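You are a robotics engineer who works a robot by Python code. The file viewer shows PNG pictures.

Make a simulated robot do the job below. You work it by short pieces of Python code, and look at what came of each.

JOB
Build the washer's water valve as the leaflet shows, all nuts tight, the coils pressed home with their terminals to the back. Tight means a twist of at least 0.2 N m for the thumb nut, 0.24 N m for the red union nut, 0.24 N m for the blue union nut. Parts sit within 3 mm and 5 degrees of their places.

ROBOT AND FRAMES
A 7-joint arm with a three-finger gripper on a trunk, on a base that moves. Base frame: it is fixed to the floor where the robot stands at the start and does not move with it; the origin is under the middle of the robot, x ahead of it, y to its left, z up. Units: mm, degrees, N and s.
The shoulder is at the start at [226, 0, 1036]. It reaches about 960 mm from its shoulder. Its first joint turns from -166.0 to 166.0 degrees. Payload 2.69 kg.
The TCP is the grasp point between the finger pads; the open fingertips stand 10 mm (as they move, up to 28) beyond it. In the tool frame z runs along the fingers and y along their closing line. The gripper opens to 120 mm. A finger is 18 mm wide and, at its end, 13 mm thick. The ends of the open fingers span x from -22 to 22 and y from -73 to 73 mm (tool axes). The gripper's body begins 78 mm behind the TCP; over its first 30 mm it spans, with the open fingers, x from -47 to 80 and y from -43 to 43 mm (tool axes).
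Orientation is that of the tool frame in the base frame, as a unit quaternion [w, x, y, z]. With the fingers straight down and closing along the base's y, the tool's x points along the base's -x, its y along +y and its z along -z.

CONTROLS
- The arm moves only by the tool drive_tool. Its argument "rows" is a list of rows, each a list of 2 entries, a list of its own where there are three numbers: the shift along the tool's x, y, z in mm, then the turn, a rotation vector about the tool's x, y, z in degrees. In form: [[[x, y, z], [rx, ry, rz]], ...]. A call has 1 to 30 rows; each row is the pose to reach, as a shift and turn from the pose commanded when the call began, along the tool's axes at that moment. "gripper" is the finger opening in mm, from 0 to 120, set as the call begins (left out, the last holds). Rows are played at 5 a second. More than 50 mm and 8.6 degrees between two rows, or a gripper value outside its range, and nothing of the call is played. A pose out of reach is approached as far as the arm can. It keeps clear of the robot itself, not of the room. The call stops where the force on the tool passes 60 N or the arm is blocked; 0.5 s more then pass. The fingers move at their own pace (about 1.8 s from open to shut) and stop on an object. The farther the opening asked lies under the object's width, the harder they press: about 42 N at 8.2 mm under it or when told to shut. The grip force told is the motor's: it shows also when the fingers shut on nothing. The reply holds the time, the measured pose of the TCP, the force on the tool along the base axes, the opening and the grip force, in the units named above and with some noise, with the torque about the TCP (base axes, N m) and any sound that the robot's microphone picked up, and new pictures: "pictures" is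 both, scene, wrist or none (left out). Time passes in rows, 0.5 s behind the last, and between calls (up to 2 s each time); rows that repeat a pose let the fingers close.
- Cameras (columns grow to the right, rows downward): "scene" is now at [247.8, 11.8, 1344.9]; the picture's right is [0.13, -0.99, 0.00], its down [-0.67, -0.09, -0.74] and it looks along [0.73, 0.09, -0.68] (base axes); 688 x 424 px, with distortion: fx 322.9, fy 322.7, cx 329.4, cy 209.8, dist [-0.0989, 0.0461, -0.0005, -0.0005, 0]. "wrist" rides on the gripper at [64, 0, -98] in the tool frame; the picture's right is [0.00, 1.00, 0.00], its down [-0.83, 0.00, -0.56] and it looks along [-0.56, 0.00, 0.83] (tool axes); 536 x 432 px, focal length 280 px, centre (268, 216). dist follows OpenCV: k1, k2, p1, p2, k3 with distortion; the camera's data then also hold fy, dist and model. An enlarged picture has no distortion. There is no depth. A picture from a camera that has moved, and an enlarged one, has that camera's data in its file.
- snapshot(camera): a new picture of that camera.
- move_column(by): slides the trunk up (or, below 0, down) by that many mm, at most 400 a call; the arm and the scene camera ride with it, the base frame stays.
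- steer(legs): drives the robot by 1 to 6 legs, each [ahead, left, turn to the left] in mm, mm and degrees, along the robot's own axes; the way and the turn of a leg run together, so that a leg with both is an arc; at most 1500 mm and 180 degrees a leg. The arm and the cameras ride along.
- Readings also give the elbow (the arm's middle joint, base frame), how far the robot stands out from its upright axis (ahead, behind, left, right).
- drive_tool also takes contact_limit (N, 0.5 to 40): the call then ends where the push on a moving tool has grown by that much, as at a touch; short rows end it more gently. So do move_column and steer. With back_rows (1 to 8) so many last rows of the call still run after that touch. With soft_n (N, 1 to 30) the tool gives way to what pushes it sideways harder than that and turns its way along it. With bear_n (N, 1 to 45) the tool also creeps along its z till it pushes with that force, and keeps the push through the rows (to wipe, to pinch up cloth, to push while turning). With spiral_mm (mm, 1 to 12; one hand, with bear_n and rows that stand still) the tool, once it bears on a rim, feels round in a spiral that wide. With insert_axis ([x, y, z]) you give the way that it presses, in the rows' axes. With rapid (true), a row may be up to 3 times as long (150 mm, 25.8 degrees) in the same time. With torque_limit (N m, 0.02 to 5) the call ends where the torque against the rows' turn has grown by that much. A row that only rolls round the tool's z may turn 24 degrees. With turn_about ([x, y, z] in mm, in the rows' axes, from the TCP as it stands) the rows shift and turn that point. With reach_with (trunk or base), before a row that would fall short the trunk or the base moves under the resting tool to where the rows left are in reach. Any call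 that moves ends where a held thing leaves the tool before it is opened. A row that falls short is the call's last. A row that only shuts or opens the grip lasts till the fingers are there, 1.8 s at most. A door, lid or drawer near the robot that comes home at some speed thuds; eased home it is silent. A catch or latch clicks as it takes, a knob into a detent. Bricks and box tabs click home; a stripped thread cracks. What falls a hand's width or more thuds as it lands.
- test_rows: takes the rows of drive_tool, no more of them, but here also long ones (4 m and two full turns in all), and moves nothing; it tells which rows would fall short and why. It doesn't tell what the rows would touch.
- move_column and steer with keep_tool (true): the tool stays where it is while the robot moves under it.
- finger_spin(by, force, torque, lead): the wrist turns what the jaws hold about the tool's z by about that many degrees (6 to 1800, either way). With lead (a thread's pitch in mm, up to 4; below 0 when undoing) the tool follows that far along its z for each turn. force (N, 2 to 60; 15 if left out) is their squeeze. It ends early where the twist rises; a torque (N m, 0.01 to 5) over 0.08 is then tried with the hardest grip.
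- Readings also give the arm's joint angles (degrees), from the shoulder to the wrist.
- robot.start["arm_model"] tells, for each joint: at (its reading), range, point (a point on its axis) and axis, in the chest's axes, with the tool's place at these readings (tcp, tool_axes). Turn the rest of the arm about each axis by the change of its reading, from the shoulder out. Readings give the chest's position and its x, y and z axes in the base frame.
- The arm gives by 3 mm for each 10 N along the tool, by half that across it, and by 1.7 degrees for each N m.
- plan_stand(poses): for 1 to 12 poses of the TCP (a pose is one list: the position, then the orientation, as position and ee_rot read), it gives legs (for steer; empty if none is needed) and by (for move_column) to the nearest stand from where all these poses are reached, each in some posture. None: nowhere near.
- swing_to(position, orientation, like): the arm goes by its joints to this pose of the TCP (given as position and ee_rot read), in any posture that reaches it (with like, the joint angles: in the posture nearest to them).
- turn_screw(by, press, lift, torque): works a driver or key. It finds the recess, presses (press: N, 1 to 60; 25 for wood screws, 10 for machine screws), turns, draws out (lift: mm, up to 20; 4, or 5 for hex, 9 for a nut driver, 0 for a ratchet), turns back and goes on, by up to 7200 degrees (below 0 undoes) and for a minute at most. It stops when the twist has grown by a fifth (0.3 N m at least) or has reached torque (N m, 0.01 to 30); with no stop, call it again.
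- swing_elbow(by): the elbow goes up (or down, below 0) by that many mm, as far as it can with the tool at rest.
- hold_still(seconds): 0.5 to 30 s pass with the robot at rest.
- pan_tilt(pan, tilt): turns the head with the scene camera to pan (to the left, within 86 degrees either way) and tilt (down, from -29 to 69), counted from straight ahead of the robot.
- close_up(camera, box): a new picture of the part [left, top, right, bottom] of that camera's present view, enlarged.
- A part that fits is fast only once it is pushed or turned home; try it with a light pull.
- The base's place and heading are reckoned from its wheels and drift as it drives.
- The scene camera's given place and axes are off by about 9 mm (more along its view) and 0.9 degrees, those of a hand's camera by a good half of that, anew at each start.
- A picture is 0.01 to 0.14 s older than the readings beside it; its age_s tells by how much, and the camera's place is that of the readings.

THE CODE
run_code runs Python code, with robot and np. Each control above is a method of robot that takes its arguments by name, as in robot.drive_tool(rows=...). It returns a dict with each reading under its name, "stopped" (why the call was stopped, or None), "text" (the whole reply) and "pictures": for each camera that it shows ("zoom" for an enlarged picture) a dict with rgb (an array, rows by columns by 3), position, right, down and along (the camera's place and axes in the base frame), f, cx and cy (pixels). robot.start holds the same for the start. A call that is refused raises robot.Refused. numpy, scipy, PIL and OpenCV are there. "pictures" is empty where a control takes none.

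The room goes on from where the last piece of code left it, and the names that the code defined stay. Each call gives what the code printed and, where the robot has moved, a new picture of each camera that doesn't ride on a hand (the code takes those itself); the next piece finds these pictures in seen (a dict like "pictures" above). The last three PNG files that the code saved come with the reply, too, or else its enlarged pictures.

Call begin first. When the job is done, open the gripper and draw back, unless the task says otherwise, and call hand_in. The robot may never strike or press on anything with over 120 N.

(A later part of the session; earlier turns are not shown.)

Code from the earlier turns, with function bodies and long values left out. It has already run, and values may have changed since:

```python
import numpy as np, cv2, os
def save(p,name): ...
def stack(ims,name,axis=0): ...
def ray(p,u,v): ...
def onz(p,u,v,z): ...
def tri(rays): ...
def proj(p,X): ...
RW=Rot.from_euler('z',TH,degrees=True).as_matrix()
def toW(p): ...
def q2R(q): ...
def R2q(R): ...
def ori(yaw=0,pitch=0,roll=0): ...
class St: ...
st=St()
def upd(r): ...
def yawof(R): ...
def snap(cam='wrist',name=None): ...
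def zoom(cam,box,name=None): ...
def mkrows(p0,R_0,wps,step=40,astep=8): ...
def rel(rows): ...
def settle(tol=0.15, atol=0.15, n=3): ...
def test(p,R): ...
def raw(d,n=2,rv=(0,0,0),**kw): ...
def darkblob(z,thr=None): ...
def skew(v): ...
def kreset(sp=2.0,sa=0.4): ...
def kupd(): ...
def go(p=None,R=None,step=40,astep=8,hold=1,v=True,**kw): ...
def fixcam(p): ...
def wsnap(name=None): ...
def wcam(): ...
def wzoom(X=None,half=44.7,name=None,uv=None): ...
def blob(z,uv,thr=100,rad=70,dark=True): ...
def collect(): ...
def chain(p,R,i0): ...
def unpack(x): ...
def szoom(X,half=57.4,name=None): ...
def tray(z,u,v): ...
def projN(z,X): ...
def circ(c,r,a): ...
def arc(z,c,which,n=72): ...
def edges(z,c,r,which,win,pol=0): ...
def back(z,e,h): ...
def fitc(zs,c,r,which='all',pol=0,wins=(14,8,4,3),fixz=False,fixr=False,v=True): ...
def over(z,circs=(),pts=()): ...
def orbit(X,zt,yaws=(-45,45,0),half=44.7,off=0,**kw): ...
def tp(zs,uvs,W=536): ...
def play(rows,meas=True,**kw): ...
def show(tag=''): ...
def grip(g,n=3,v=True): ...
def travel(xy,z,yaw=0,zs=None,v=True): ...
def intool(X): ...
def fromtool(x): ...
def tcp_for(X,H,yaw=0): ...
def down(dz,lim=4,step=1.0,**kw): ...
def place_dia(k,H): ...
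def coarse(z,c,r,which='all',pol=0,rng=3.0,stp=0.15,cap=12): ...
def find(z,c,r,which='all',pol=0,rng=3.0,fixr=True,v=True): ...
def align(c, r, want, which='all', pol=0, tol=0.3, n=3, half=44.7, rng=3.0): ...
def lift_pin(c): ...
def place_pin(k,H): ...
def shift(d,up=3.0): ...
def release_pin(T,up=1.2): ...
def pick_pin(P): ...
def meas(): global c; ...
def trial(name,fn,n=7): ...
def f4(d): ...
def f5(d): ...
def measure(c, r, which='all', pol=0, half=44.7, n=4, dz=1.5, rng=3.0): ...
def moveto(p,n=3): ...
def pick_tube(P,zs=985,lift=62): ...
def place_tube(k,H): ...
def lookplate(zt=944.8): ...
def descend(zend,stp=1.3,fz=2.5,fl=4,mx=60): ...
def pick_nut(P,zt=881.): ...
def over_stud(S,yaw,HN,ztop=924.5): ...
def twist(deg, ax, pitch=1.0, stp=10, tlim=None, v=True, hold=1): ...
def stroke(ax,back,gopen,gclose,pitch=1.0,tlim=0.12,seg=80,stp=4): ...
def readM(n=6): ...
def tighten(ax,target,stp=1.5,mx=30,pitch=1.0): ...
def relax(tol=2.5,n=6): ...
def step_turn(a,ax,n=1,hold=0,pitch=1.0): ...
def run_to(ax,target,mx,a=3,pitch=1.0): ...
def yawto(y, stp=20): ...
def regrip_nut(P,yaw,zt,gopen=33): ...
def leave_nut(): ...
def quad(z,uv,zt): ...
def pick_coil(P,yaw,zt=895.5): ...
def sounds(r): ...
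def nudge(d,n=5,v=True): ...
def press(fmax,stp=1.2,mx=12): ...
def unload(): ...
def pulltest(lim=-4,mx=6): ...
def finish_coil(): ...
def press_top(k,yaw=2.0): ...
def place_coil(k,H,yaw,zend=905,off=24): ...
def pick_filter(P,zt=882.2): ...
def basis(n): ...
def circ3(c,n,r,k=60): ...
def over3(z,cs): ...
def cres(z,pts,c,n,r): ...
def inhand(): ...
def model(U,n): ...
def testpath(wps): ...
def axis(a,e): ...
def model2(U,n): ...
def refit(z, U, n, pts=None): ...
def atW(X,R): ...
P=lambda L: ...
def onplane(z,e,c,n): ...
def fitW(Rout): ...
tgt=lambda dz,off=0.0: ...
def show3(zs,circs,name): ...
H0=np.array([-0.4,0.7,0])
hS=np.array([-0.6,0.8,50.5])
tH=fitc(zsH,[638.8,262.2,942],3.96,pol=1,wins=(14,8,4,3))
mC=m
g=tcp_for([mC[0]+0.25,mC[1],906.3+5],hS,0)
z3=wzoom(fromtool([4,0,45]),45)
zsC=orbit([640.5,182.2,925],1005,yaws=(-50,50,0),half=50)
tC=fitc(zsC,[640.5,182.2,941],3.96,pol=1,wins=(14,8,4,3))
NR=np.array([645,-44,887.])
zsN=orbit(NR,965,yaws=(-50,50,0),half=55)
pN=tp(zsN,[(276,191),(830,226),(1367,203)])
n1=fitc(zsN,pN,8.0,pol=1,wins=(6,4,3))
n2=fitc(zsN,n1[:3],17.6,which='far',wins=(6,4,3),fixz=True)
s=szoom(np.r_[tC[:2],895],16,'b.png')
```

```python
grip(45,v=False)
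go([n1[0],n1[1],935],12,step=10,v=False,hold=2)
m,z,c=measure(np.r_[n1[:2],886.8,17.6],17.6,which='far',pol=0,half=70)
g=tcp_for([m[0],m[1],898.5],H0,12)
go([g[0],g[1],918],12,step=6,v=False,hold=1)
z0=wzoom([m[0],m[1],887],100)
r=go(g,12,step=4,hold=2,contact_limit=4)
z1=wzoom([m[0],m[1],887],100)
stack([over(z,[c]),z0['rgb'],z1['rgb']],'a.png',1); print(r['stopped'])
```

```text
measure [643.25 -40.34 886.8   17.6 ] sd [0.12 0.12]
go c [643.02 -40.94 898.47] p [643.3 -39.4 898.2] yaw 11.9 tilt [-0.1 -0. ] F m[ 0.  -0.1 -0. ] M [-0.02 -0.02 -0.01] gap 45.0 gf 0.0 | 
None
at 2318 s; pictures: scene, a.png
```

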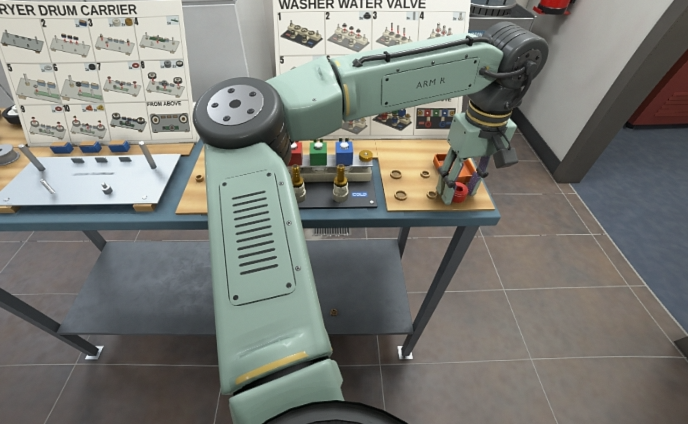

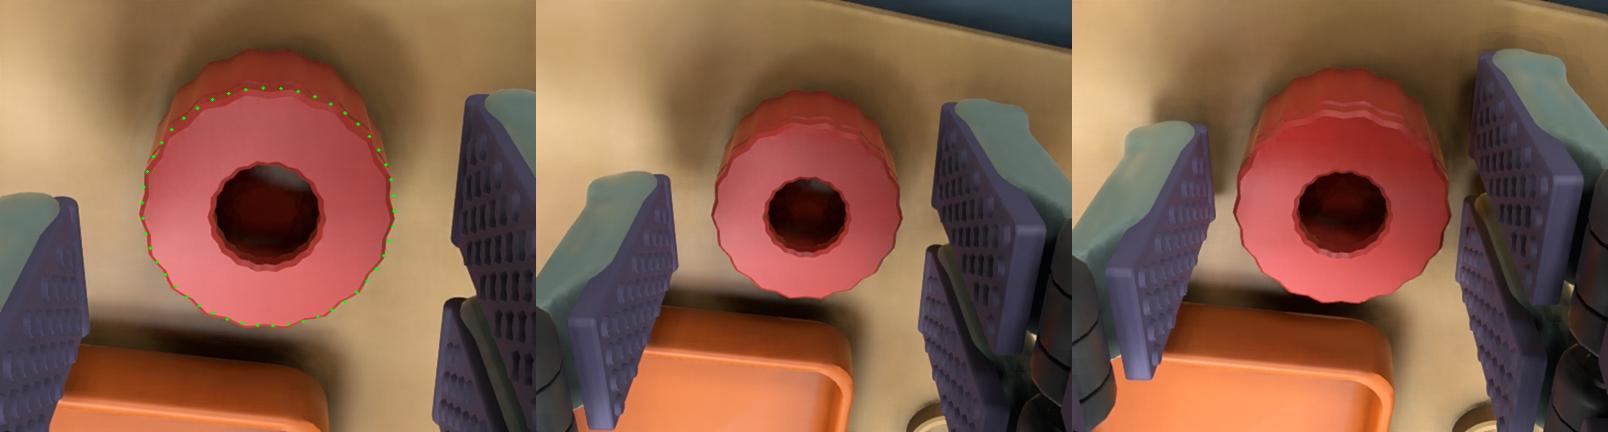

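```python
grip(39,v=False); grip(29.5); F=nudge([0,0,0])
assert 31<st.gap<36
hNt=intool([m[0],m[1],886.8])
nudge([0,0,2]); nudge([0,0,3])
go(st.cp+[0,0,25],12,step=8,v=False); go([st.cp[0],st.cp[1],1015],12,step=20,hold=3)
z2=wzoom(fromtool([0,0,14]),70)
def nutinhand(z2):
    a=find(z2,fromtool(hNt),8.1,pol=1,which='all',rng=1.5)
    b=fitc([z2],a[:3],17.6,which=(125,235),wins=(5,3),fixz=True,fixr=True)
    print(intool(a[:3]),intool(b[:3])); return a,b
a,b=nutinhand(z2)
stack([z2['rgb'],over(z2,[a,b,np.r_[a[:2],a[2]-21.3,17.6]])],'a.png',1)
```

```text
grip c [643.02 -40.94 898.47] p [643.3 -39.5 898.1] yaw 12.0 tilt [-0.   0.1] F m[-0.2 -0.1 -0.4] M [ 0.01 -0.01  0.01] gap 34.0 gf 16.3 | 
nudge c [643.02 -40.94 898.47] p [643.3 -39.5 898.1] Fm [ 0.1 -0.1 -0.2] M [-0.02 -0.03  0.  ] gap 34.0 
nudge c [643.02 -40.94 900.47] p [643.5 -42.  900.8] Fm [ 0.1 -0.  -0.2] M [-0.03  0.01  0.  ] gap 34.0 
nudge c [643.02 -40.94 903.47] p [642.9 -42.2 902.5] Fm [ 0.  -0.  -0.4] M [0.04 0.01 0.01] gap 34.0 
go c [ 643.16  -40.9  1015.18] p [ 643.9  -39.8 1016.8] yaw 12.0 tilt [-0.   0.1] F m[-0.2  0.1  0.3] M [0.02 0.01 0.01] gap 34.0 gf 16.1 | 
fit [ 643.41  -40.4  1003.52    8.1 ] n [72] med res 0.12
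fit [ 643.19  -40.48 1003.52   17.6 ] n [36] med res 0.14
[-0.35  0.44 11.67] [-0.11  0.41 11.67]
at 2330 s; pictures: scene, a.png
```

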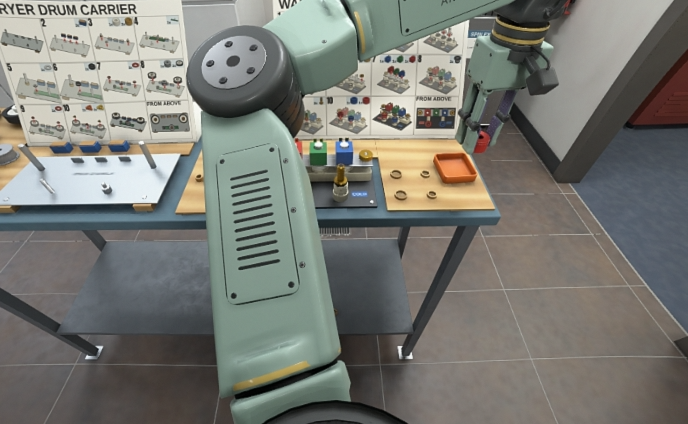

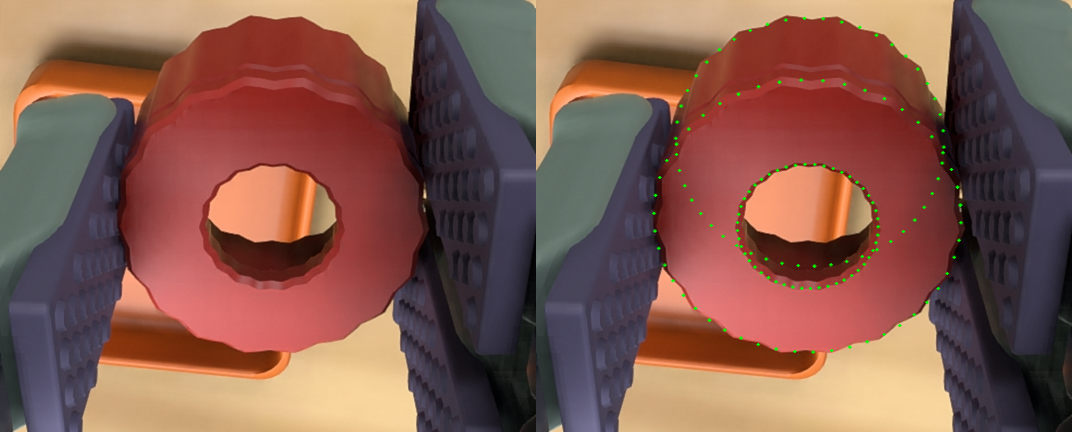

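```python
grip(26.3)
hNt=np.array([-0.25,0.43,11.67]); hNb=hNt+[0,0,21.3]
g=tcp_for(np.r_[tH[:2],0],hNt,0)
go([g[0],g[1],1048],0,step=30,hold=2); print(st.q)
print(test([g[0],g[1],925],118))
yawto(118); print(st.q)
g=tcp_for(np.r_[tH[:2],0],hNt,118); go([g[0],g[1],1046],118,hold=3)
m,z,c=measure(np.r_[tH[:2],941.7,3.98],3.98,pol=1,half=32,n=5)
z2=wzoom(fromtool([0,0,14]),70); a,b=nutinhand(z2)
stack([over(z,[c,np.r_[c[:2],c[2]-36,12],np.r_[c[:2],c[2]-60,15]]),over(z2,[a,b,np.r_[a[:2],a[2]-21.3,17.6]])],'a.png',1); mH=m
```

```text
grip c [ 643.16  -40.9  1015.18] p [ 643.8  -39.7 1016.8] yaw 12.0 tilt [-0.   0.1] F m[ 0.  -0.2  0. ] M [-0.01 -0.03  0.01] gap 34.0 gf 32.9 | 
go c [ 639.2   261.54 1048.65] p [ 638.7  262.3 1051.1] yaw -0.3 tilt [0.1 0.2] F m[-0.   0.5 -0.1] M [ 0.02 -0.02 -0.01] gap 34.0 gf 31.2 | 
[ -60.4  111.    67.2   94.2 -113.8 -109.6  -42.1]
every row is in reach
[ -63.2  118.5   73.6   93.9 -120.5 -102.4 -156.4]
go c [ 639.84  261.84 1045.97] p [ 638.6  261.6 1045.8] yaw 117.9 tilt [-0.1 -0.1] F m[-0.   0.2 -0.2] M [ 0.01 -0.02 -0.01] gap 34.0 gf 32.6 | 
measure [639.08 262.95 941.7    3.98] sd [0.05 0.07]
fit [ 639.42  261.89 1028.3     8.1 ] n [47] med res 0.09
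fit [ 639.4   261.76 1028.3    17.6 ] n [36] med res 0.15
[-0.24  0.35 11.67] [-0.14  0.42 11.67]
at 2339 s; pictures: scene, a.png
```

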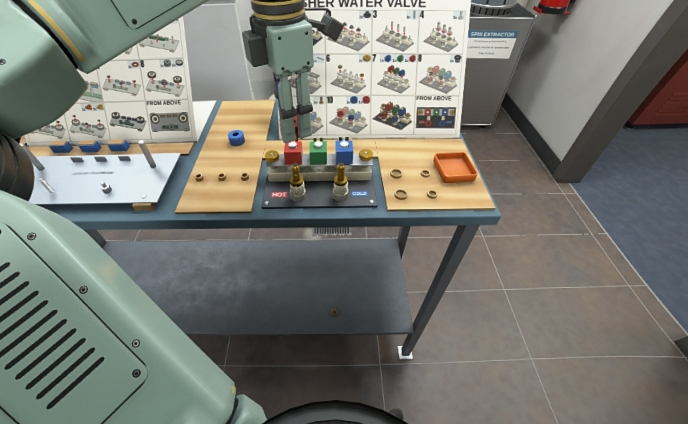

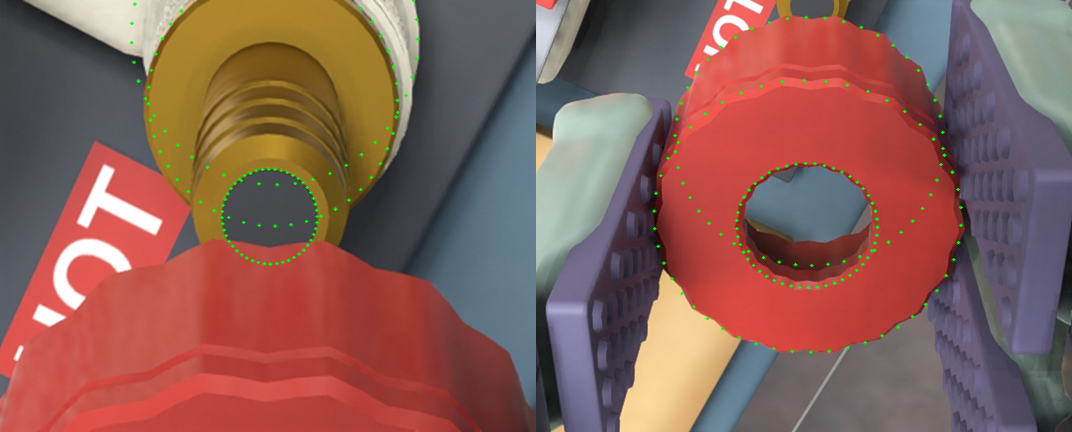

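```python
AX=np.array([638.85,262.6])
g=tcp_for(np.r_[AX,949],hNt,118)
go([g[0],g[1],985],118,step=15,v=False,hold=1)
go(g,118,step=5,hold=3,contact_limit=3)
z2=wzoom(fromtool([0,0,14]),45)
F=descend(g[2]-7.5,stp=1.5,fz=1.5,fl=2)
z3=wzoom(fromtool([0,0,14]),45)
stack([over(z2,[np.r_[mH[:3],3.98]]),over(z3,[np.r_[mH[:3],3.98]])],'a.png',1)
```

```text
go c [639.41 262.53 960.86] p [639.8 262.1 962.2] yaw 117.9 tilt [-0.1  0. ] F m[ 0.2 -0.1  0.1] M [0.01 0.   0.  ] gap 34.0 gf 32.2 | 
959.4:[-0.3  0.4 -0.1] 957.9:[ 0.1 -0.1 -0.2] 956.4:[-0.1 -0.1  0.1] 954.9:[ 0.2 -0.1  0.1] 953.4:[-0.1  0.1 -0.3] 951.9:[ 0.3 -0.1 -0. ] M [0.04 0.   0.  ]
at 2351 s; pictures: scene, a.png
```

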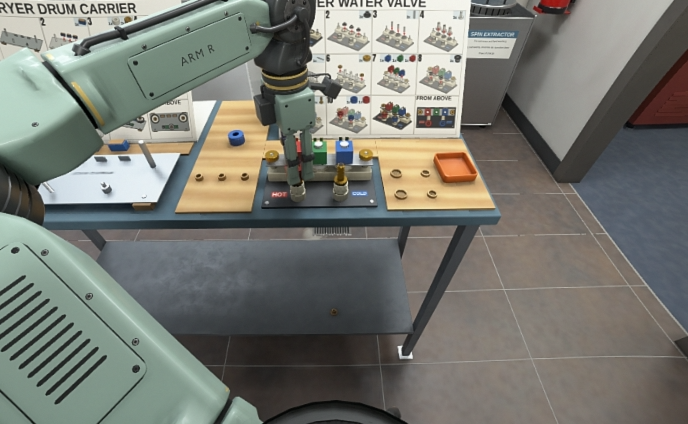

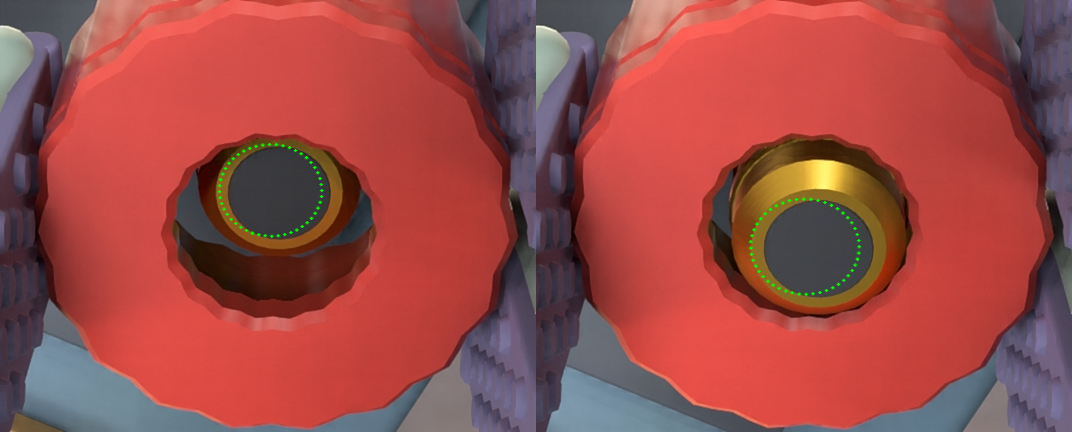

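```python
nudge(st.cR[:,1]*0.9+st.cR[:,0]*(-0.1))
z2=wzoom(fromtool([0,0,14]),45)
F=descend(922,stp=1.3,fz=3,fl=3)
z3=wzoom(fromtool([0,0,14]),70); st.S=snap('scene'); s=szoom(fromtool([0,0,25]),28)
stack([z2['rgb'],z3['rgb'],s['rgb']],'a.png',1)
```

```text
nudge c [638.57 262.2  951.86] p [638.8 261.9 951.2] Fm [ 0.  -0.1 -0.2] M [-0.02 -0.03 -0.01] gap 34.0 
950.6:[-0.1  0.1 -0.2] 949.3:[ 0.1  0.1 -0.2] 948.0:[ 0.1 -0.1 -0.2] 946.7:[-0.2  0.3 -0.2] 945.4:[-0.3  0.3 -0.1] 944.1:[ 0.3  0.4 -0.2] 942.8:[ 0.3 -0.2  0.1] 941.5:[-0.2  0.  -0.4] 940.2:[-0.   0.1 -0.5] 938.9:[ 0.1  0.2 -0.1] 937.6:[ 0.2 -0.  -0.2] 936.3:[-0.  -0.  -0.2] 935.0:[ 0.1 -0.2  0.1] 933.7:[-0.3  0.3 -0. ] 932.4:[-0.4  0.4 -0.3] 931.1:[-1.4  1.  -1.6] 929.8:[-3.7  2.9  1.5] M [ 0.06  0.02 -0.01]
at 2379 s; pictures: scene, a.png
```

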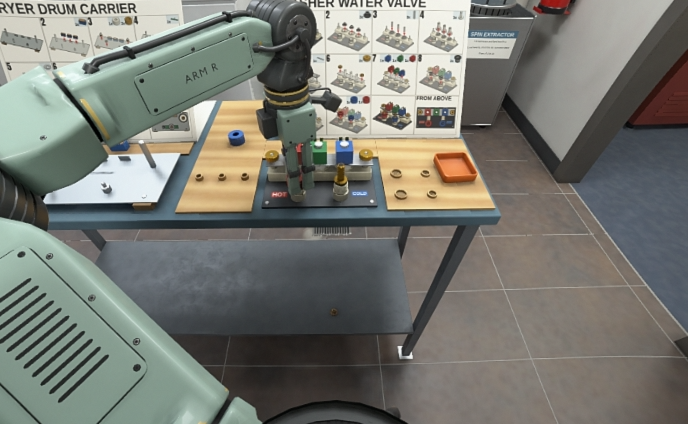

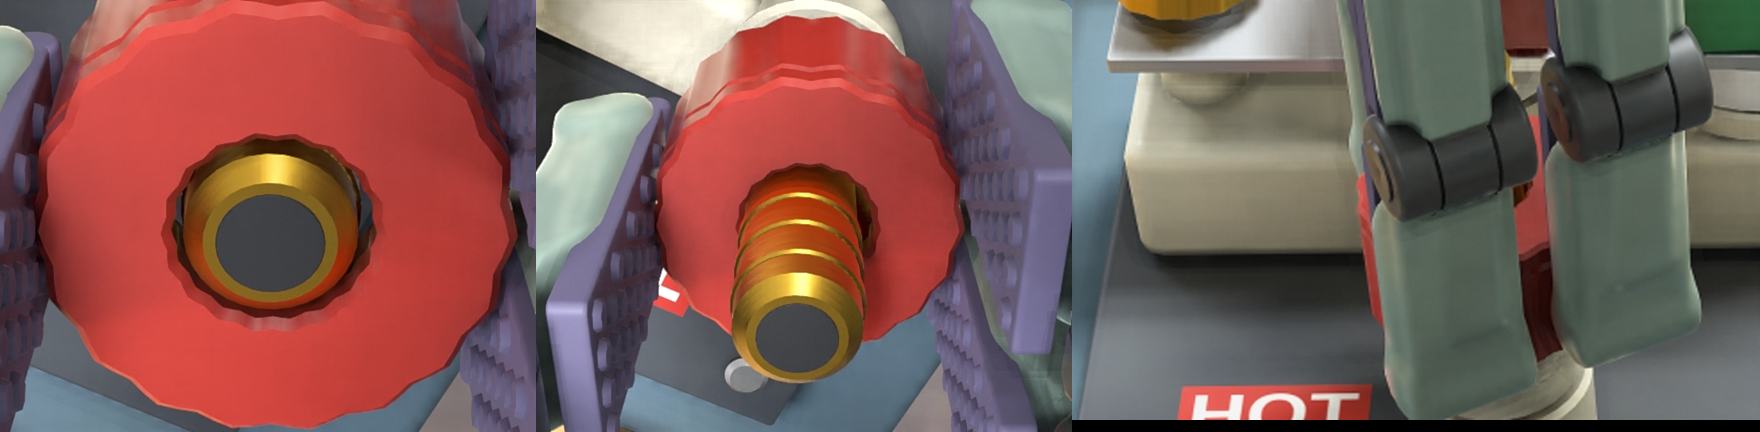

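```python
for n in ['twist']: pass
nudge([-0.55,0.45,0]); 
ax=hNt[:2]
for i in range(4):
    r=twist(20,ax,pitch=2.0,stp=4,tlim=0.15)
    if r['stopped'] or np.linalg.norm(st.Fm)>10: break
z3=wzoom(fromtool([0,0,14]),70); save(z3,'a.png')
```

```text
nudge c [638.02 262.65 929.76] p [638.4 261.1 929.4] Fm [-0.2  0.5  2.4] M [ 0.05 -0.    0.03] gap 34.0 
twist yaw 98.0 (read 98.0) c [637.98 262.48 929.65] p [638.5 261.  929.2] Fm [0.4 0.7 2.3] Mend [ 0.01  0.03 -0.01] M [ 0.01 -0.01  0.03] gap 34.0 gf 32.6 q7 -141.3 []
twist yaw 78.0 (read 77.8) c [637.89 262.33 929.54] p [638.6 260.9 929.1] Fm [0.2 0.3 3.2] Mend [-0.04  0.04  0.01] M [0.02 0.02 0.04] gap 34.0 gf 32.1 q7 -121.9 []
twist yaw 58.0 (read 57.9) c [637.75 262.23 929.43] p [638.7 260.8 929. ] Fm [ 0.3 -0.7  2.8] Mend [-0.03 -0.02  0.02] M [-0.01  0.05  0.04] gap 34.0 gf 32.4 q7 -102.5 []
twist yaw 38.0 (read 38.0) c [637.59 262.17 929.32] p [638.7 260.7 928.9] Fm [ 0.3 -0.   3.3] Mend [-0.02  0.03  0.04] M [-0.02  0.03  0.04] gap 34.0 gf 32.0 q7 -83.3 []
at 2390 s; pictures: scene, a.png
```

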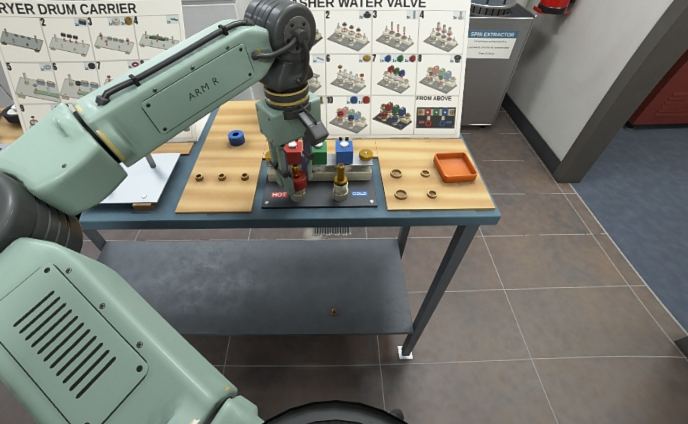

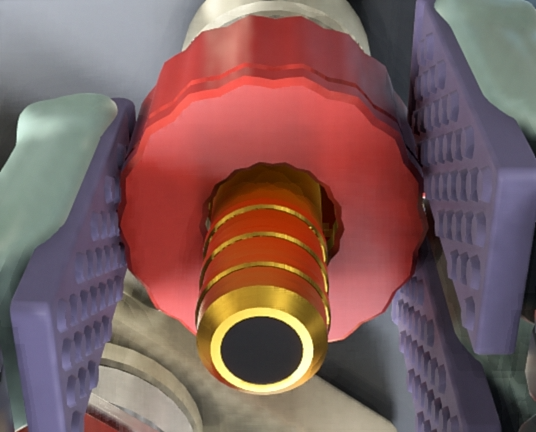

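```python
for i in range(3):
    r=twist(19,ax,pitch=1.8,stp=4,tlim=0.15)
    if r['stopped'] or np.linalg.norm(st.Fm)>10: break
c0=st.cp.copy()
for i in range(3):
    F=nudge([0,0,0.9])
    if F[2]<-3: break
z3=wzoom(fromtool([0,0,14]),120); save(z3,'a.png')
moveto(c0+[0,0,0.6]); print(readM(2))
```

```text
twist yaw 19.0 (read 19.1) c [637.43 262.18 929.22] p [638.6 260.6 928.8] Fm [ 3.2 -0.2  2.7] Mend [-0.01  0.03  0.01] M [-0.01  0.03  0.06] gap 34.0 gf 32.4 q7 -63.8 []
twist yaw -0.0 (read -0.3) c [637.27 262.24 929.13] p [637.8 261.9 929.8] Fm [ 3.2 -1.3  3.5] Mend [-0.12  0.02  0.05] M [-0.19  0.01  0.03] gap 34.0 gf 32.6 q7 -44.9 []
twist yaw -19.0 (read -19.0) c [637.15 262.34 929.03] p [637.7 261.8 929.7] Fm [ 0.7 -2.4  0.1] Mend [-0.29  0.01  0.06] M [-0.15  0.01 -0.02] gap 34.0 gf 32.7 q7 -26.1 []
nudge c [637.15 262.34 929.93] p [637.8 261.8 929.7] Fm [ 1.  -2.4  0. ] M [-0.23  0.04  0.02] gap 34.0 
nudge c [637.15 262.34 930.83] p [637.7 261.8 929.7] Fm [ 3.9 -0.7 -2. ] M [-0.27  0.04 -0.02] gap 34.0 
nudge c [637.15 262.34 931.73] p [637.7 261.9 929.7] Fm [ 3.5 -0.7 -4.3] M [-0.15 -0.01  0.  ] gap 34.0 
(array([-0.3 ,  0.05,  0.03]), array([ 3.34, -3.14,  0.11]))
at 2405 s; pictures: scene, a.png
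```

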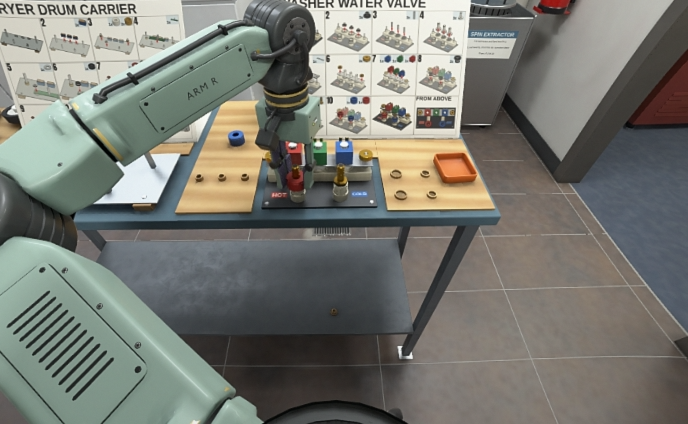

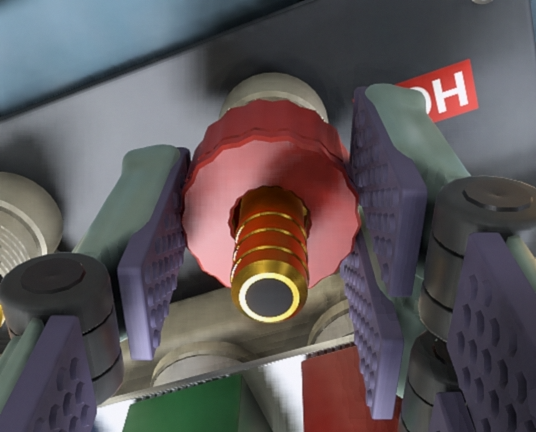

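```python
moveto(st.cp+[0.4,-0.3,-0.3])
def barb_h():
    # height of the nut's top, from the wrist picture
    z=wzoom(fromtool([0,0,8]),75)
    a=find(z,fromtool([0,0.4,-12]),3.98,pol=1,fixr=False,rng=4,v=False) if False else None
    return z
ims=[]
for k in range(3):
    done=stroke(ax,135,42,28.5,pitch=1.8,tlim=0.13,seg=67.5,stp=4)
    ims.append(barb_h()['rgb'])
    if done: break
stack(ims,'a.png',1); print(done)
```

```text
twist yaw 48.5 (read 48.4) c [638.08 261.89 929.  ] p [638.5 262.7 930.2] Fm [ 0.2 -0.   0. ] Mend [-0.01  0.02  0.03] M [-0.04  0.    0.01] gap 33.9 gf 21.7 q7 -93.1 []
twist yaw -19.0 (read -19.0) c [637.55 262.04 928.66] p [638.1 260.9 927.1] Fm [-0.1  0.6  0.1] Mend [-0.03  0.01  0.02] M [ 0.   -0.02  0.01] gap 33.9 gf 21.8 q7 -26.8 []
twist yaw 48.5 (read 48.9) c [638.08 261.89 928.32] p [637.1 261.7 927.3] Fm [-1.  -0.5 -2.5] Mend [-0.01  0.03  0.  ] M [0.03 0.04 0.01] gap 34.0 gf 23.5 q7 -93.5 []
twist yaw -19.0 (read -18.7) c [637.55 262.04 927.98] p [638.7 262.  928. ] Fm [-1.8 -0.  -3.2] Mend [ 0.03 -0.01 -0.01] M [0.05 0.01 0.03] gap 34.0 gf 23.9 q7 -26.8 []
twist yaw 48.5 (read 48.5) c [638.08 261.89 927.65] p [637.7 261.7 927.3] Fm [ 0.2 -0.1  0.1] Mend [-0.01 -0.03  0.06] M [-0.01 -0.01 -0.01] gap 34.1 gf 23.5 q7 -92.9 []
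twist yaw -19.0 (read -19.2) c [637.55 262.04 927.31] p [636.7 262.6 927.3] Fm [-0.6 -3.4  0. ] Mend [-0.01 -0.03  0.04] M [ 0.07 -0.04  0.03] gap 34.1 gf 23.2 q7 -26.2 []
False
at 2453 s; pictures: scene, a.png
```

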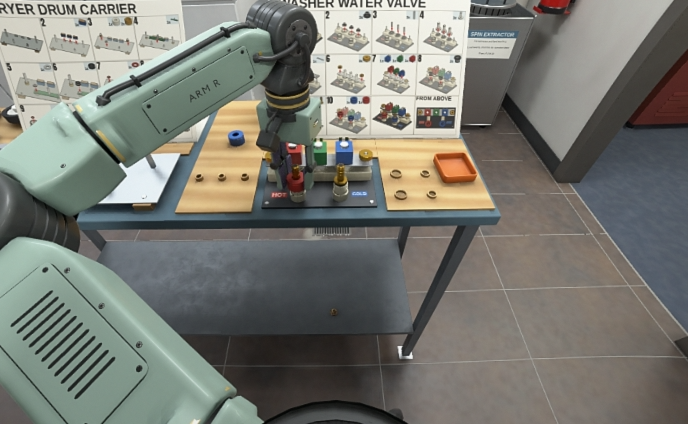

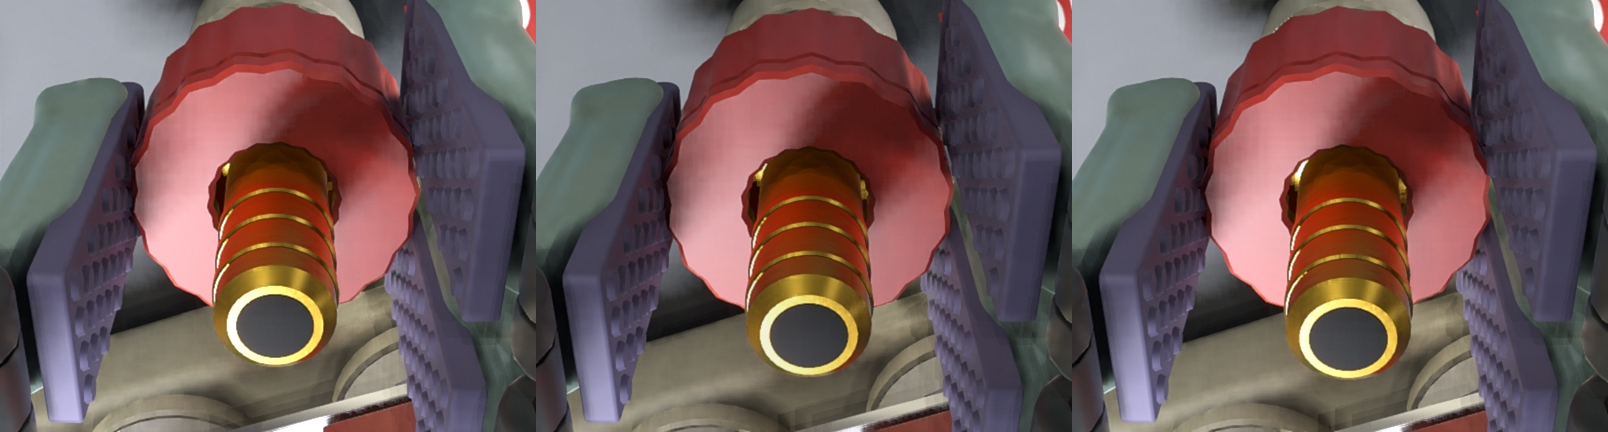

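```python
ims=[]
for k in range(6):
    done=stroke(ax,135,42,28.5,pitch=1.9,tlim=0.13,seg=67.5,stp=4)
    ims.append(barb_h()['rgb'])
    if done: break
stack(ims[-3:],'a.png',1); print(done,k)
```

```text
twist yaw 48.5 (read 48.8) c [638.08 261.89 926.95] p [638.3 262.2 926. ] Fm [ 0.  -0.1 -0. ] Mend [0.02 0.04 0.05] M [-0.02  0.    0.01] gap 34.0 gf 23.6 q7 -93.7 []
twist yaw -19.0 (read -19.2) c [637.55 262.04 926.6 ] p [638.  261.5 925.6] Fm [ 3.6 -0.6  0.2] Mend [ 0.01 -0.03  0.03] M [ 0.03 -0.06  0.01] gap 34.0 gf 23.8 q7 -26.0 []
twist yaw 48.5 (read 48.6) c [638.08 261.89 926.24] p [639.1 261.8 926.9] Fm [ 0.8 -0.3  0. ] Mend [-0.    0.04  0.04] M [ 0.03  0.04 -0.01] gap 34.1 gf 24.0 q7 -93.2 []
twist yaw -19.0 (read -19.1) c [637.55 262.04 925.88] p [639.  261.8 923.4] Fm [ 2.2 -2.7  0.1] Mend [-0.02 -0.01  0.06] M [ 0.09 -0.08  0.02] gap 34.1 gf 23.6 q7 -26.5 []
twist yaw 48.5 (read 48.4) c [638.08 261.89 925.53] p [638.4 262.8 925.1] Fm [ 3.3 -0.4  0.1] Mend [0.04 0.15 0.01] M [0.08 0.1  0.04] gap 33.9 gf 23.5 q7 -92.8 []
twist yaw -19.0 (read -19.1) c [637.55 262.04 925.17] p [639.3 261.3 924.1] Fm [ 3.2 -3.  -0.1] Mend [ 0.01 -0.01  0.04] M [ 0.04 -0.07 -0.01] gap 33.9 gf 24.3 q7 -26.2 []
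twist yaw 48.5 (read 48.4) c [638.08 261.89 924.82] p [639.  262.3 924.4] Fm [ 3.8 -1.   0.3] Mend [-0.06 -0.02  0.02] M [0.   0.04 0.03] gap 34.2 gf 24.0 q7 -93.4 []
  stopped: stopped in row 16: the torque grew by the amount asked; the commanded pose is now the measured one
twist yaw -10.3 (read -10.2) c [638.07 262.01 923.9 ] p [638.2 262.  923.9] Fm [ 0.  -0.   0.2] Mend [ 0.   -0.06 -0.06] M [-0.12 -0.05  0.  ] gap 34.2 gf 24.9 q7 -35.4 []
True 3
at 2517 s; pictures: scene, a.png
```

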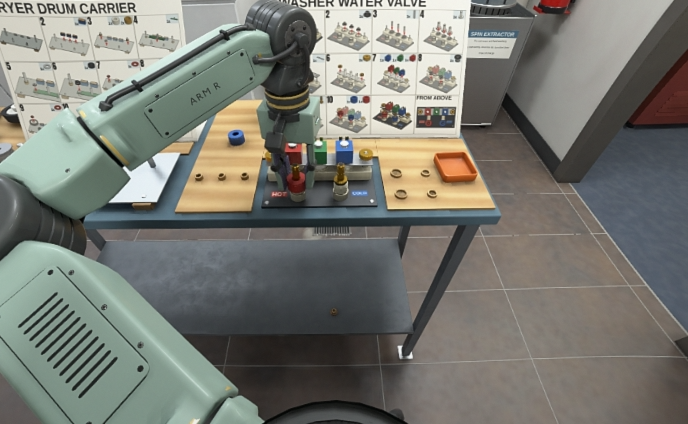

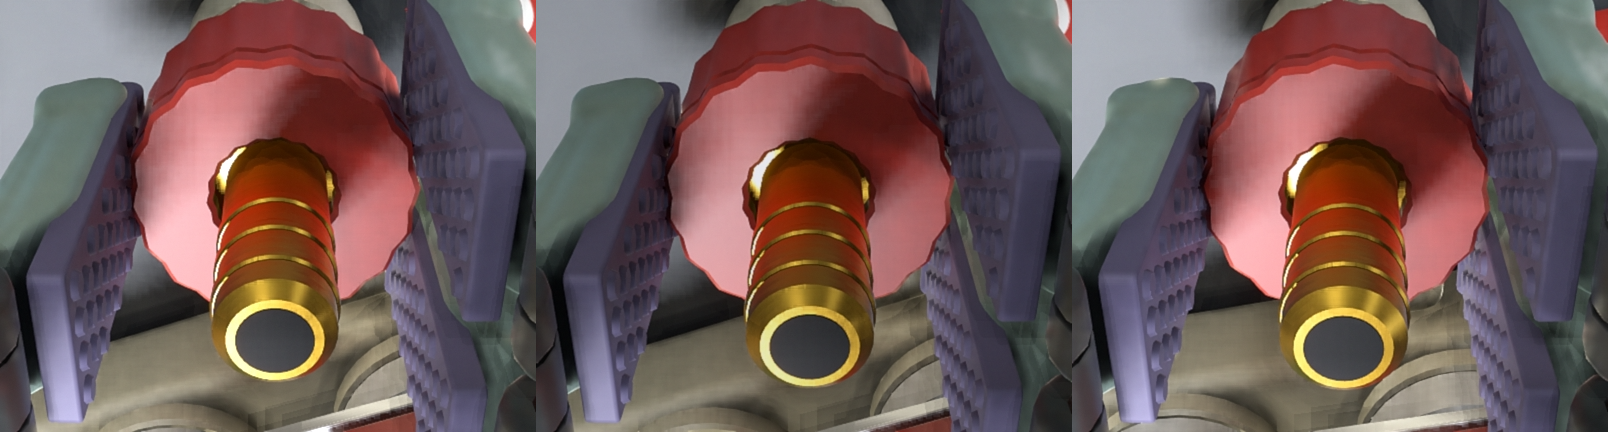

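```python
grip(42,v=False); twist(-110,ax,pitch=0,stp=20,v=False)
moveto([638.3,262.1,924.2])
grip(24.5); relax(); print(readM(3))
M=run_to(ax,0.35,90,a=2,pitch=1.8); print(M,st.gf)
z=barb_h(); save(z,'a.png')
```

```text
grip c [638.3 262.1 924.2] p [639.2 260.7 923.7] yaw 100.1 tilt [-0.   0.2] F m[-2.7 -0.3  0. ] M [-0.    0.03  0.  ] gap 33.5 gf 36.9 | 
relax [-2.9 -0.4  0.3] -> [637.87 262.04 924.29] [639.2 260.7 923.7] [135.1, 154.6, 1009.2]
relax [-2.8 -0.5  0.3] -> [637.46 261.97 924.36] [639.2 260.7 923.7] [135.4, 154.6, 1009.2]
(array([0.03, 0.03, 0.06]), array([-0.7 , -0.17, -0.33]))
[0.12 0.1  0.17 0.13 0.17 0.15 0.19 0.18 0.2  0.27 0.21 0.2  0.26 0.11 0.26 0.23 0.27 0.3  0.31 0.33 0.35 0.35 0.36 0.4 ] yaw 51.7 F [-0.4 -0.4 -0.3]
0.365 37.0
at 2542 s; pictures: scene, a.png
```

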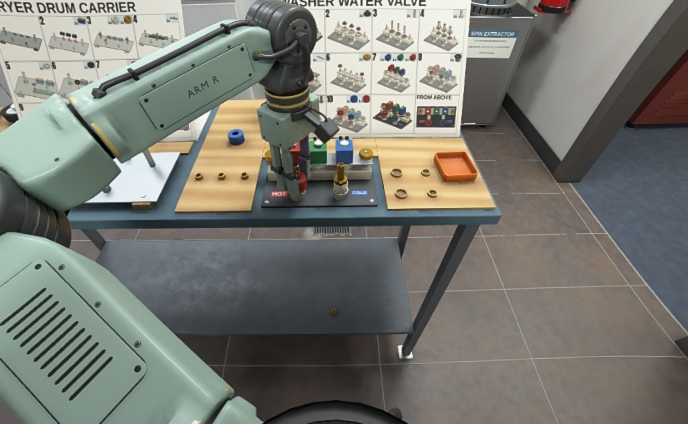

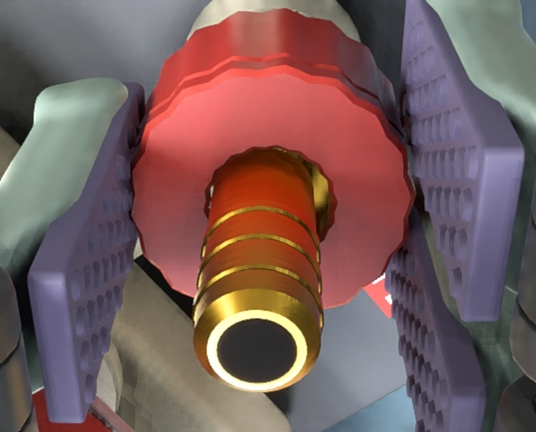

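```python
print(readM(2))
grip(44,v=False); go(st.cp+[0,0,25],None,step=5,v=False); go([st.cp[0],st.cp[1],1010],None,step=15,v=False); yawto(0)
grip(50,v=False)
NB=np.array([815,419,887.])
for y in (0,-40,40): print(y,test([NB[0],NB[1],970],y),test([NB[0],NB[1],898],y))
st.S=snap('scene'); s=szoom([639,222,915],40,'a.png')
```

```text
(array([ 0.07, -0.05,  0.16]), array([-1.44, -0.32, -0.3 ]))
0 every row is in reach every row is in reach
-40 every row is in reach every row is in reach
40 every row is in reach every row is in reach
at 2550 s; pictures: scene, a.png
```

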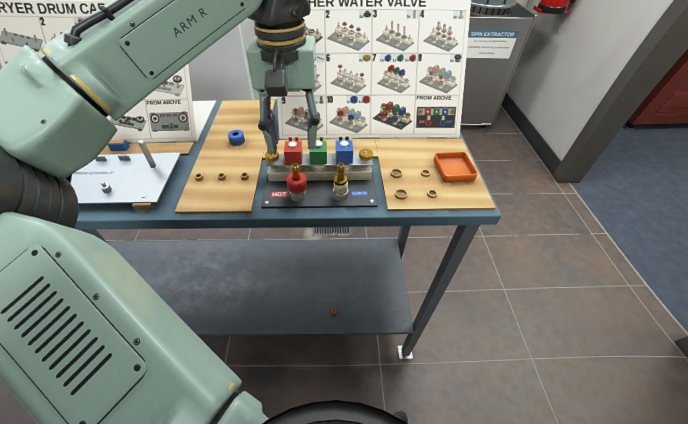

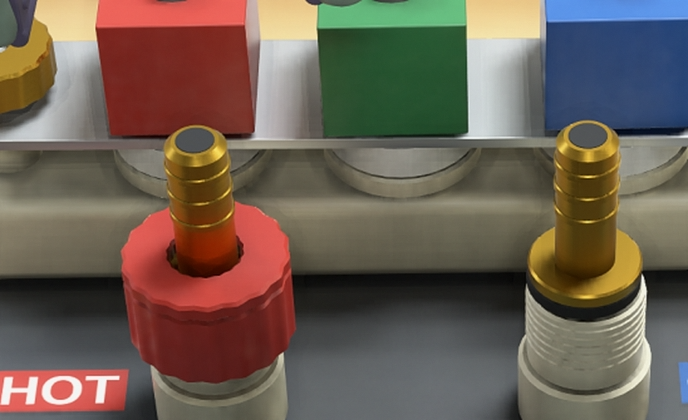

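```python
go([700,419,1005],0,step=30,v=False,hold=0); go([805,419,990],0,step=20,v=False); go([812,419,965],0,step=15,hold=2); print(st.q,RW.T@np.array(st.r['elbow']))
zsN=orbit([812,419,887],965,yaws=(-30,30,0),half=55)
show3(zsN,[np.r_[812,419,887,8],np.r_[812,419,887,17.6]],'a.png')
```

```text
go c [812.06 418.93 965.24] p [812.2 418.8 966.1] yaw -0.2 tilt [-0.3  0.2] F m[ 0.8  0.4 -0.2] M [-0.   -0.02  0.01] gap 50.3 gf 0.0 | 
[ -39.9  104.8   83.9   38.9  -94.6 -105.4   -0.4] [ 466.21  386.56 1100.6 ]
at 2560 s; pictures: scene, a.png
```

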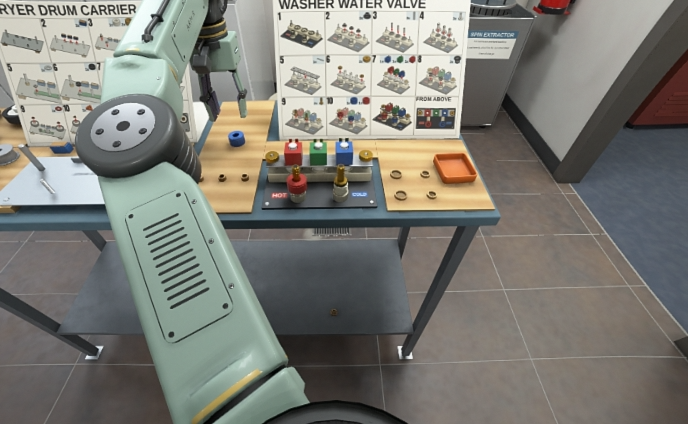

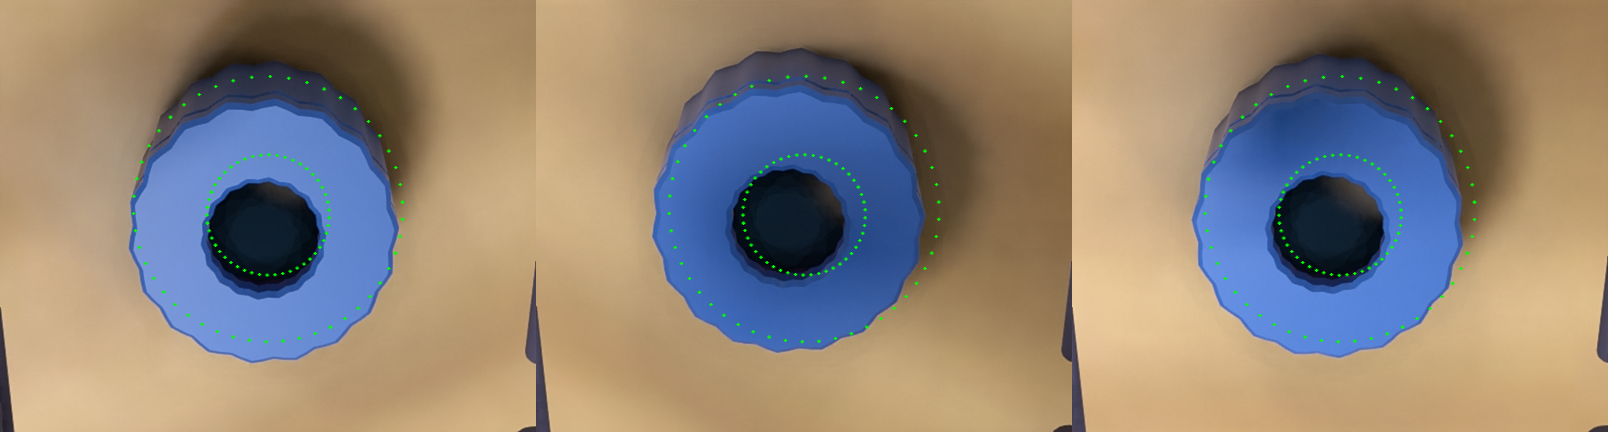

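```python
pN=tp(zsN,[(264,236),(788,224),(1328,230)])
n1=fitc(zsN,pN,17.6,which='far',wins=(6,4,3)); 
grip(45,v=False)
go([pN[0],pN[1],935],0,step=10,v=False,hold=2)
ztop=pN[2]
m,z,c=measure(np.r_[pN[:2],ztop,17.6],17.6,which='far',pol=0,half=70)
cc=find(z,c[:3],17.6,which='far',fixr=False)
g=tcp_for([m[0],m[1],ztop+11.9],H0,0)
go([g[0],g[1],918],0,step=6,v=False,hold=1)
r=go(g,0,step=4,hold=2,contact_limit=4)
z1=wzoom(fromtool([0,0,14]),100)
stack([over(z,[c]),over(z1,[np.r_[m[:3],17.6]])],'a.png',1); print(r['stopped'])
```

```text
tri [813.55 417.53 888.39] [0.13, 0.03, 0.14]
fit [813.44 417.46 889.53  17.31] n [36, 36, 35] med res 0.19
measure [813.01 417.62 888.39  17.6 ] sd [0.11 0.14]
fit [813.44 417.65 888.39  17.39] n [36] med res 0.16
go c [812.58 416.92 900.36] p [812.4 416.6 900.9] yaw 0.2 tilt [-0.   0.2] F m[-0.   0.7  0. ] M [-0.01  0.01 -0.01] gap 44.7 gf 0.1 | 
None
at 2567 s; pictures: scene, a.png
```

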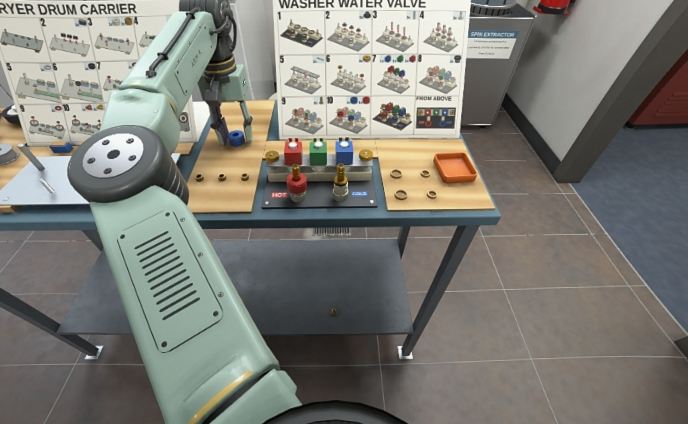

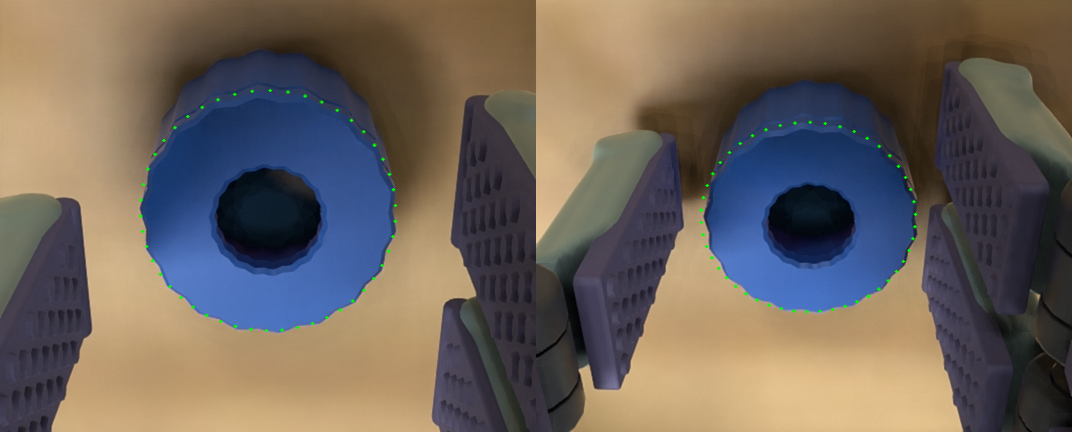

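```python
nudge([0,0,-1.0])
grip(39,v=False); grip(27); F=nudge([0,0,0])
assert 31<st.gap<36
nudge([0,0,2]); nudge([0,0,3])
go(st.cp+[0,0,25],0,step=8,v=False); go([805,418,990],0,step=20,v=False,hold=0); go([680,410,1030],0,step=25,v=False,hold=0)
g=tcp_for(np.r_[tC[:2],0],hNt,0)
go([g[0],g[1],1048],0,step=30,hold=2); print(st.q)
z2=wzoom(fromtool([0,0,14]),70)
a,b=nutinhand(z2)
b2=fitc([z2],b[:3],17.6,which=(-60,60),wins=(3,3),fixz=True,fixr=True); print(intool(b2[:3]))
stack([z2['rgb'],over(z2,[a,b,np.r_[a[:2],a[2]-21.3,17.6]])],'a.png',1)
```

```text
nudge c [812.58 416.92 899.36] p [815.2 416.3 899.8] Fm [ 0.2  0.  -0.1] M [-0.04  0.02  0.03] gap 44.7 
grip c [812.58 416.92 899.36] p [815.2 416.3 899.8] yaw 0.2 tilt [-0.   0.2] F m[ 0.3 -0.3  0.4] M [ 0.01 -0.04  0.01] gap 33.9 gf 25.1 | 
nudge c [812.58 416.92 899.36] p [815.2 416.3 899.8] Fm [-0.   0.4 -0.1] M [0.05 0.04 0.01] gap 33.9 
nudge c [812.58 416.92 901.36] p [812.9 416.4 901.1] Fm [ 0.1  0.2 -0.2] M [-0.01 -0.    0.01] gap 33.9 
nudge c [812.58 416.92 904.36] p [813.8 417.4 905.2] Fm [ 0.1  0.1 -0.3] M [ 0.01 -0.01  0.  ] gap 33.9 
go c [ 640.02  182.27 1048.05] p [ 639.   182.8 1048.1] yaw 0.1 tilt [-0.1 -0.1] F m[ 0.3 -0.6 -0.1] M [-0.03 -0.02 -0.02] gap 33.9 gf 25.2 | 
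[ -53.1  115.1   70.2   95.1 -117.8 -105.3  -50.5]
fit [ 641.1   182.53 1036.38    8.1 ] n [71] med res 0.07
fit [ 640.61  182.36 1036.38   17.6 ] n [36] med res 0.16
[-1.08  0.26 11.67] [-0.59  0.1  11.67]
fit [ 640.72  182.44 1036.38   17.6 ] n [30] med res 0.16
[-0.7   0.18 11.67]
at 2585 s; pictures: scene, a.png
```

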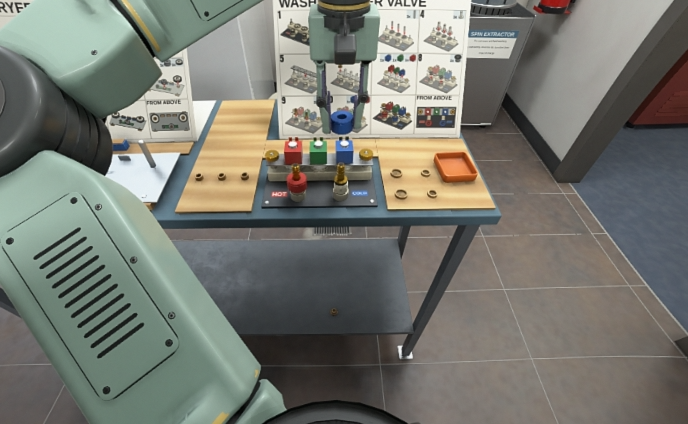

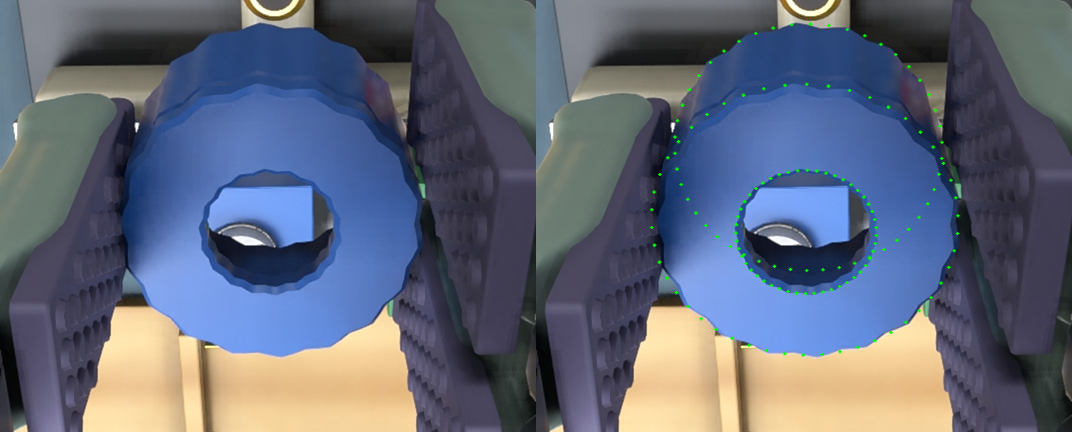

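```python
hNt=np.array([-0.9,0.2,11.8])
print(test(np.r_[st.cp[:2],925],115))
yawto(115); print(st.q)
g=tcp_for(np.r_[tC[:2],0],hNt,115); go([g[0],g[1],1048],115,hold=3)
m,z,c=measure(np.r_[tC[:2],941.7,3.98],3.98,pol=1,half=40,n=5); mC=m
g=tcp_for(np.r_[m[:2],949],hNt,115)
go([g[0],g[1],985],115,step=15,v=False,hold=1)
go(g,115,step=5,hold=3,contact_limit=3)
z2=wzoom(fromtool([0,0,14]),45)
a=find(z2,m[:3],3.98,pol=1,fixr=False); print(intool(a[:3]))
stack([over(z,[c,np.r_[c[:2],c[2]-36,12],np.r_[c[:2],c[2]-60,15]]),over(z2,[a])],'a.png',1)
```

```text
every row is in reach
[ -54.9  120.1   74.2   95.2 -122.1 -100.5 -162.6]
go c [ 641.26  181.69 1048.15] p [ 642.1  180.9 1049. ] yaw 114.9 tilt [ 0.2 -0.1] F m[ 0.5  0.  -0.2] M [-0.03  0.02  0.  ] gap 33.9 gf 24.9 | 
measure [639.43 183.47 941.7    3.98] sd [0.03 0.06]
go c [639.97 182.66 960.94] p [639.8 182.1 961.9] yaw 114.9 tilt [ 0.2 -0.1] F m[ 0.3  0.2 -0.2] M [ 0.   -0.01  0.03] gap 33.9 gf 25.6 | 
fit [639.79 183.07 941.7    4.03] n [70] med res 0.01
[-0.46 -0.01 19.24]
at 2593 s; pictures: scene, a.png
```

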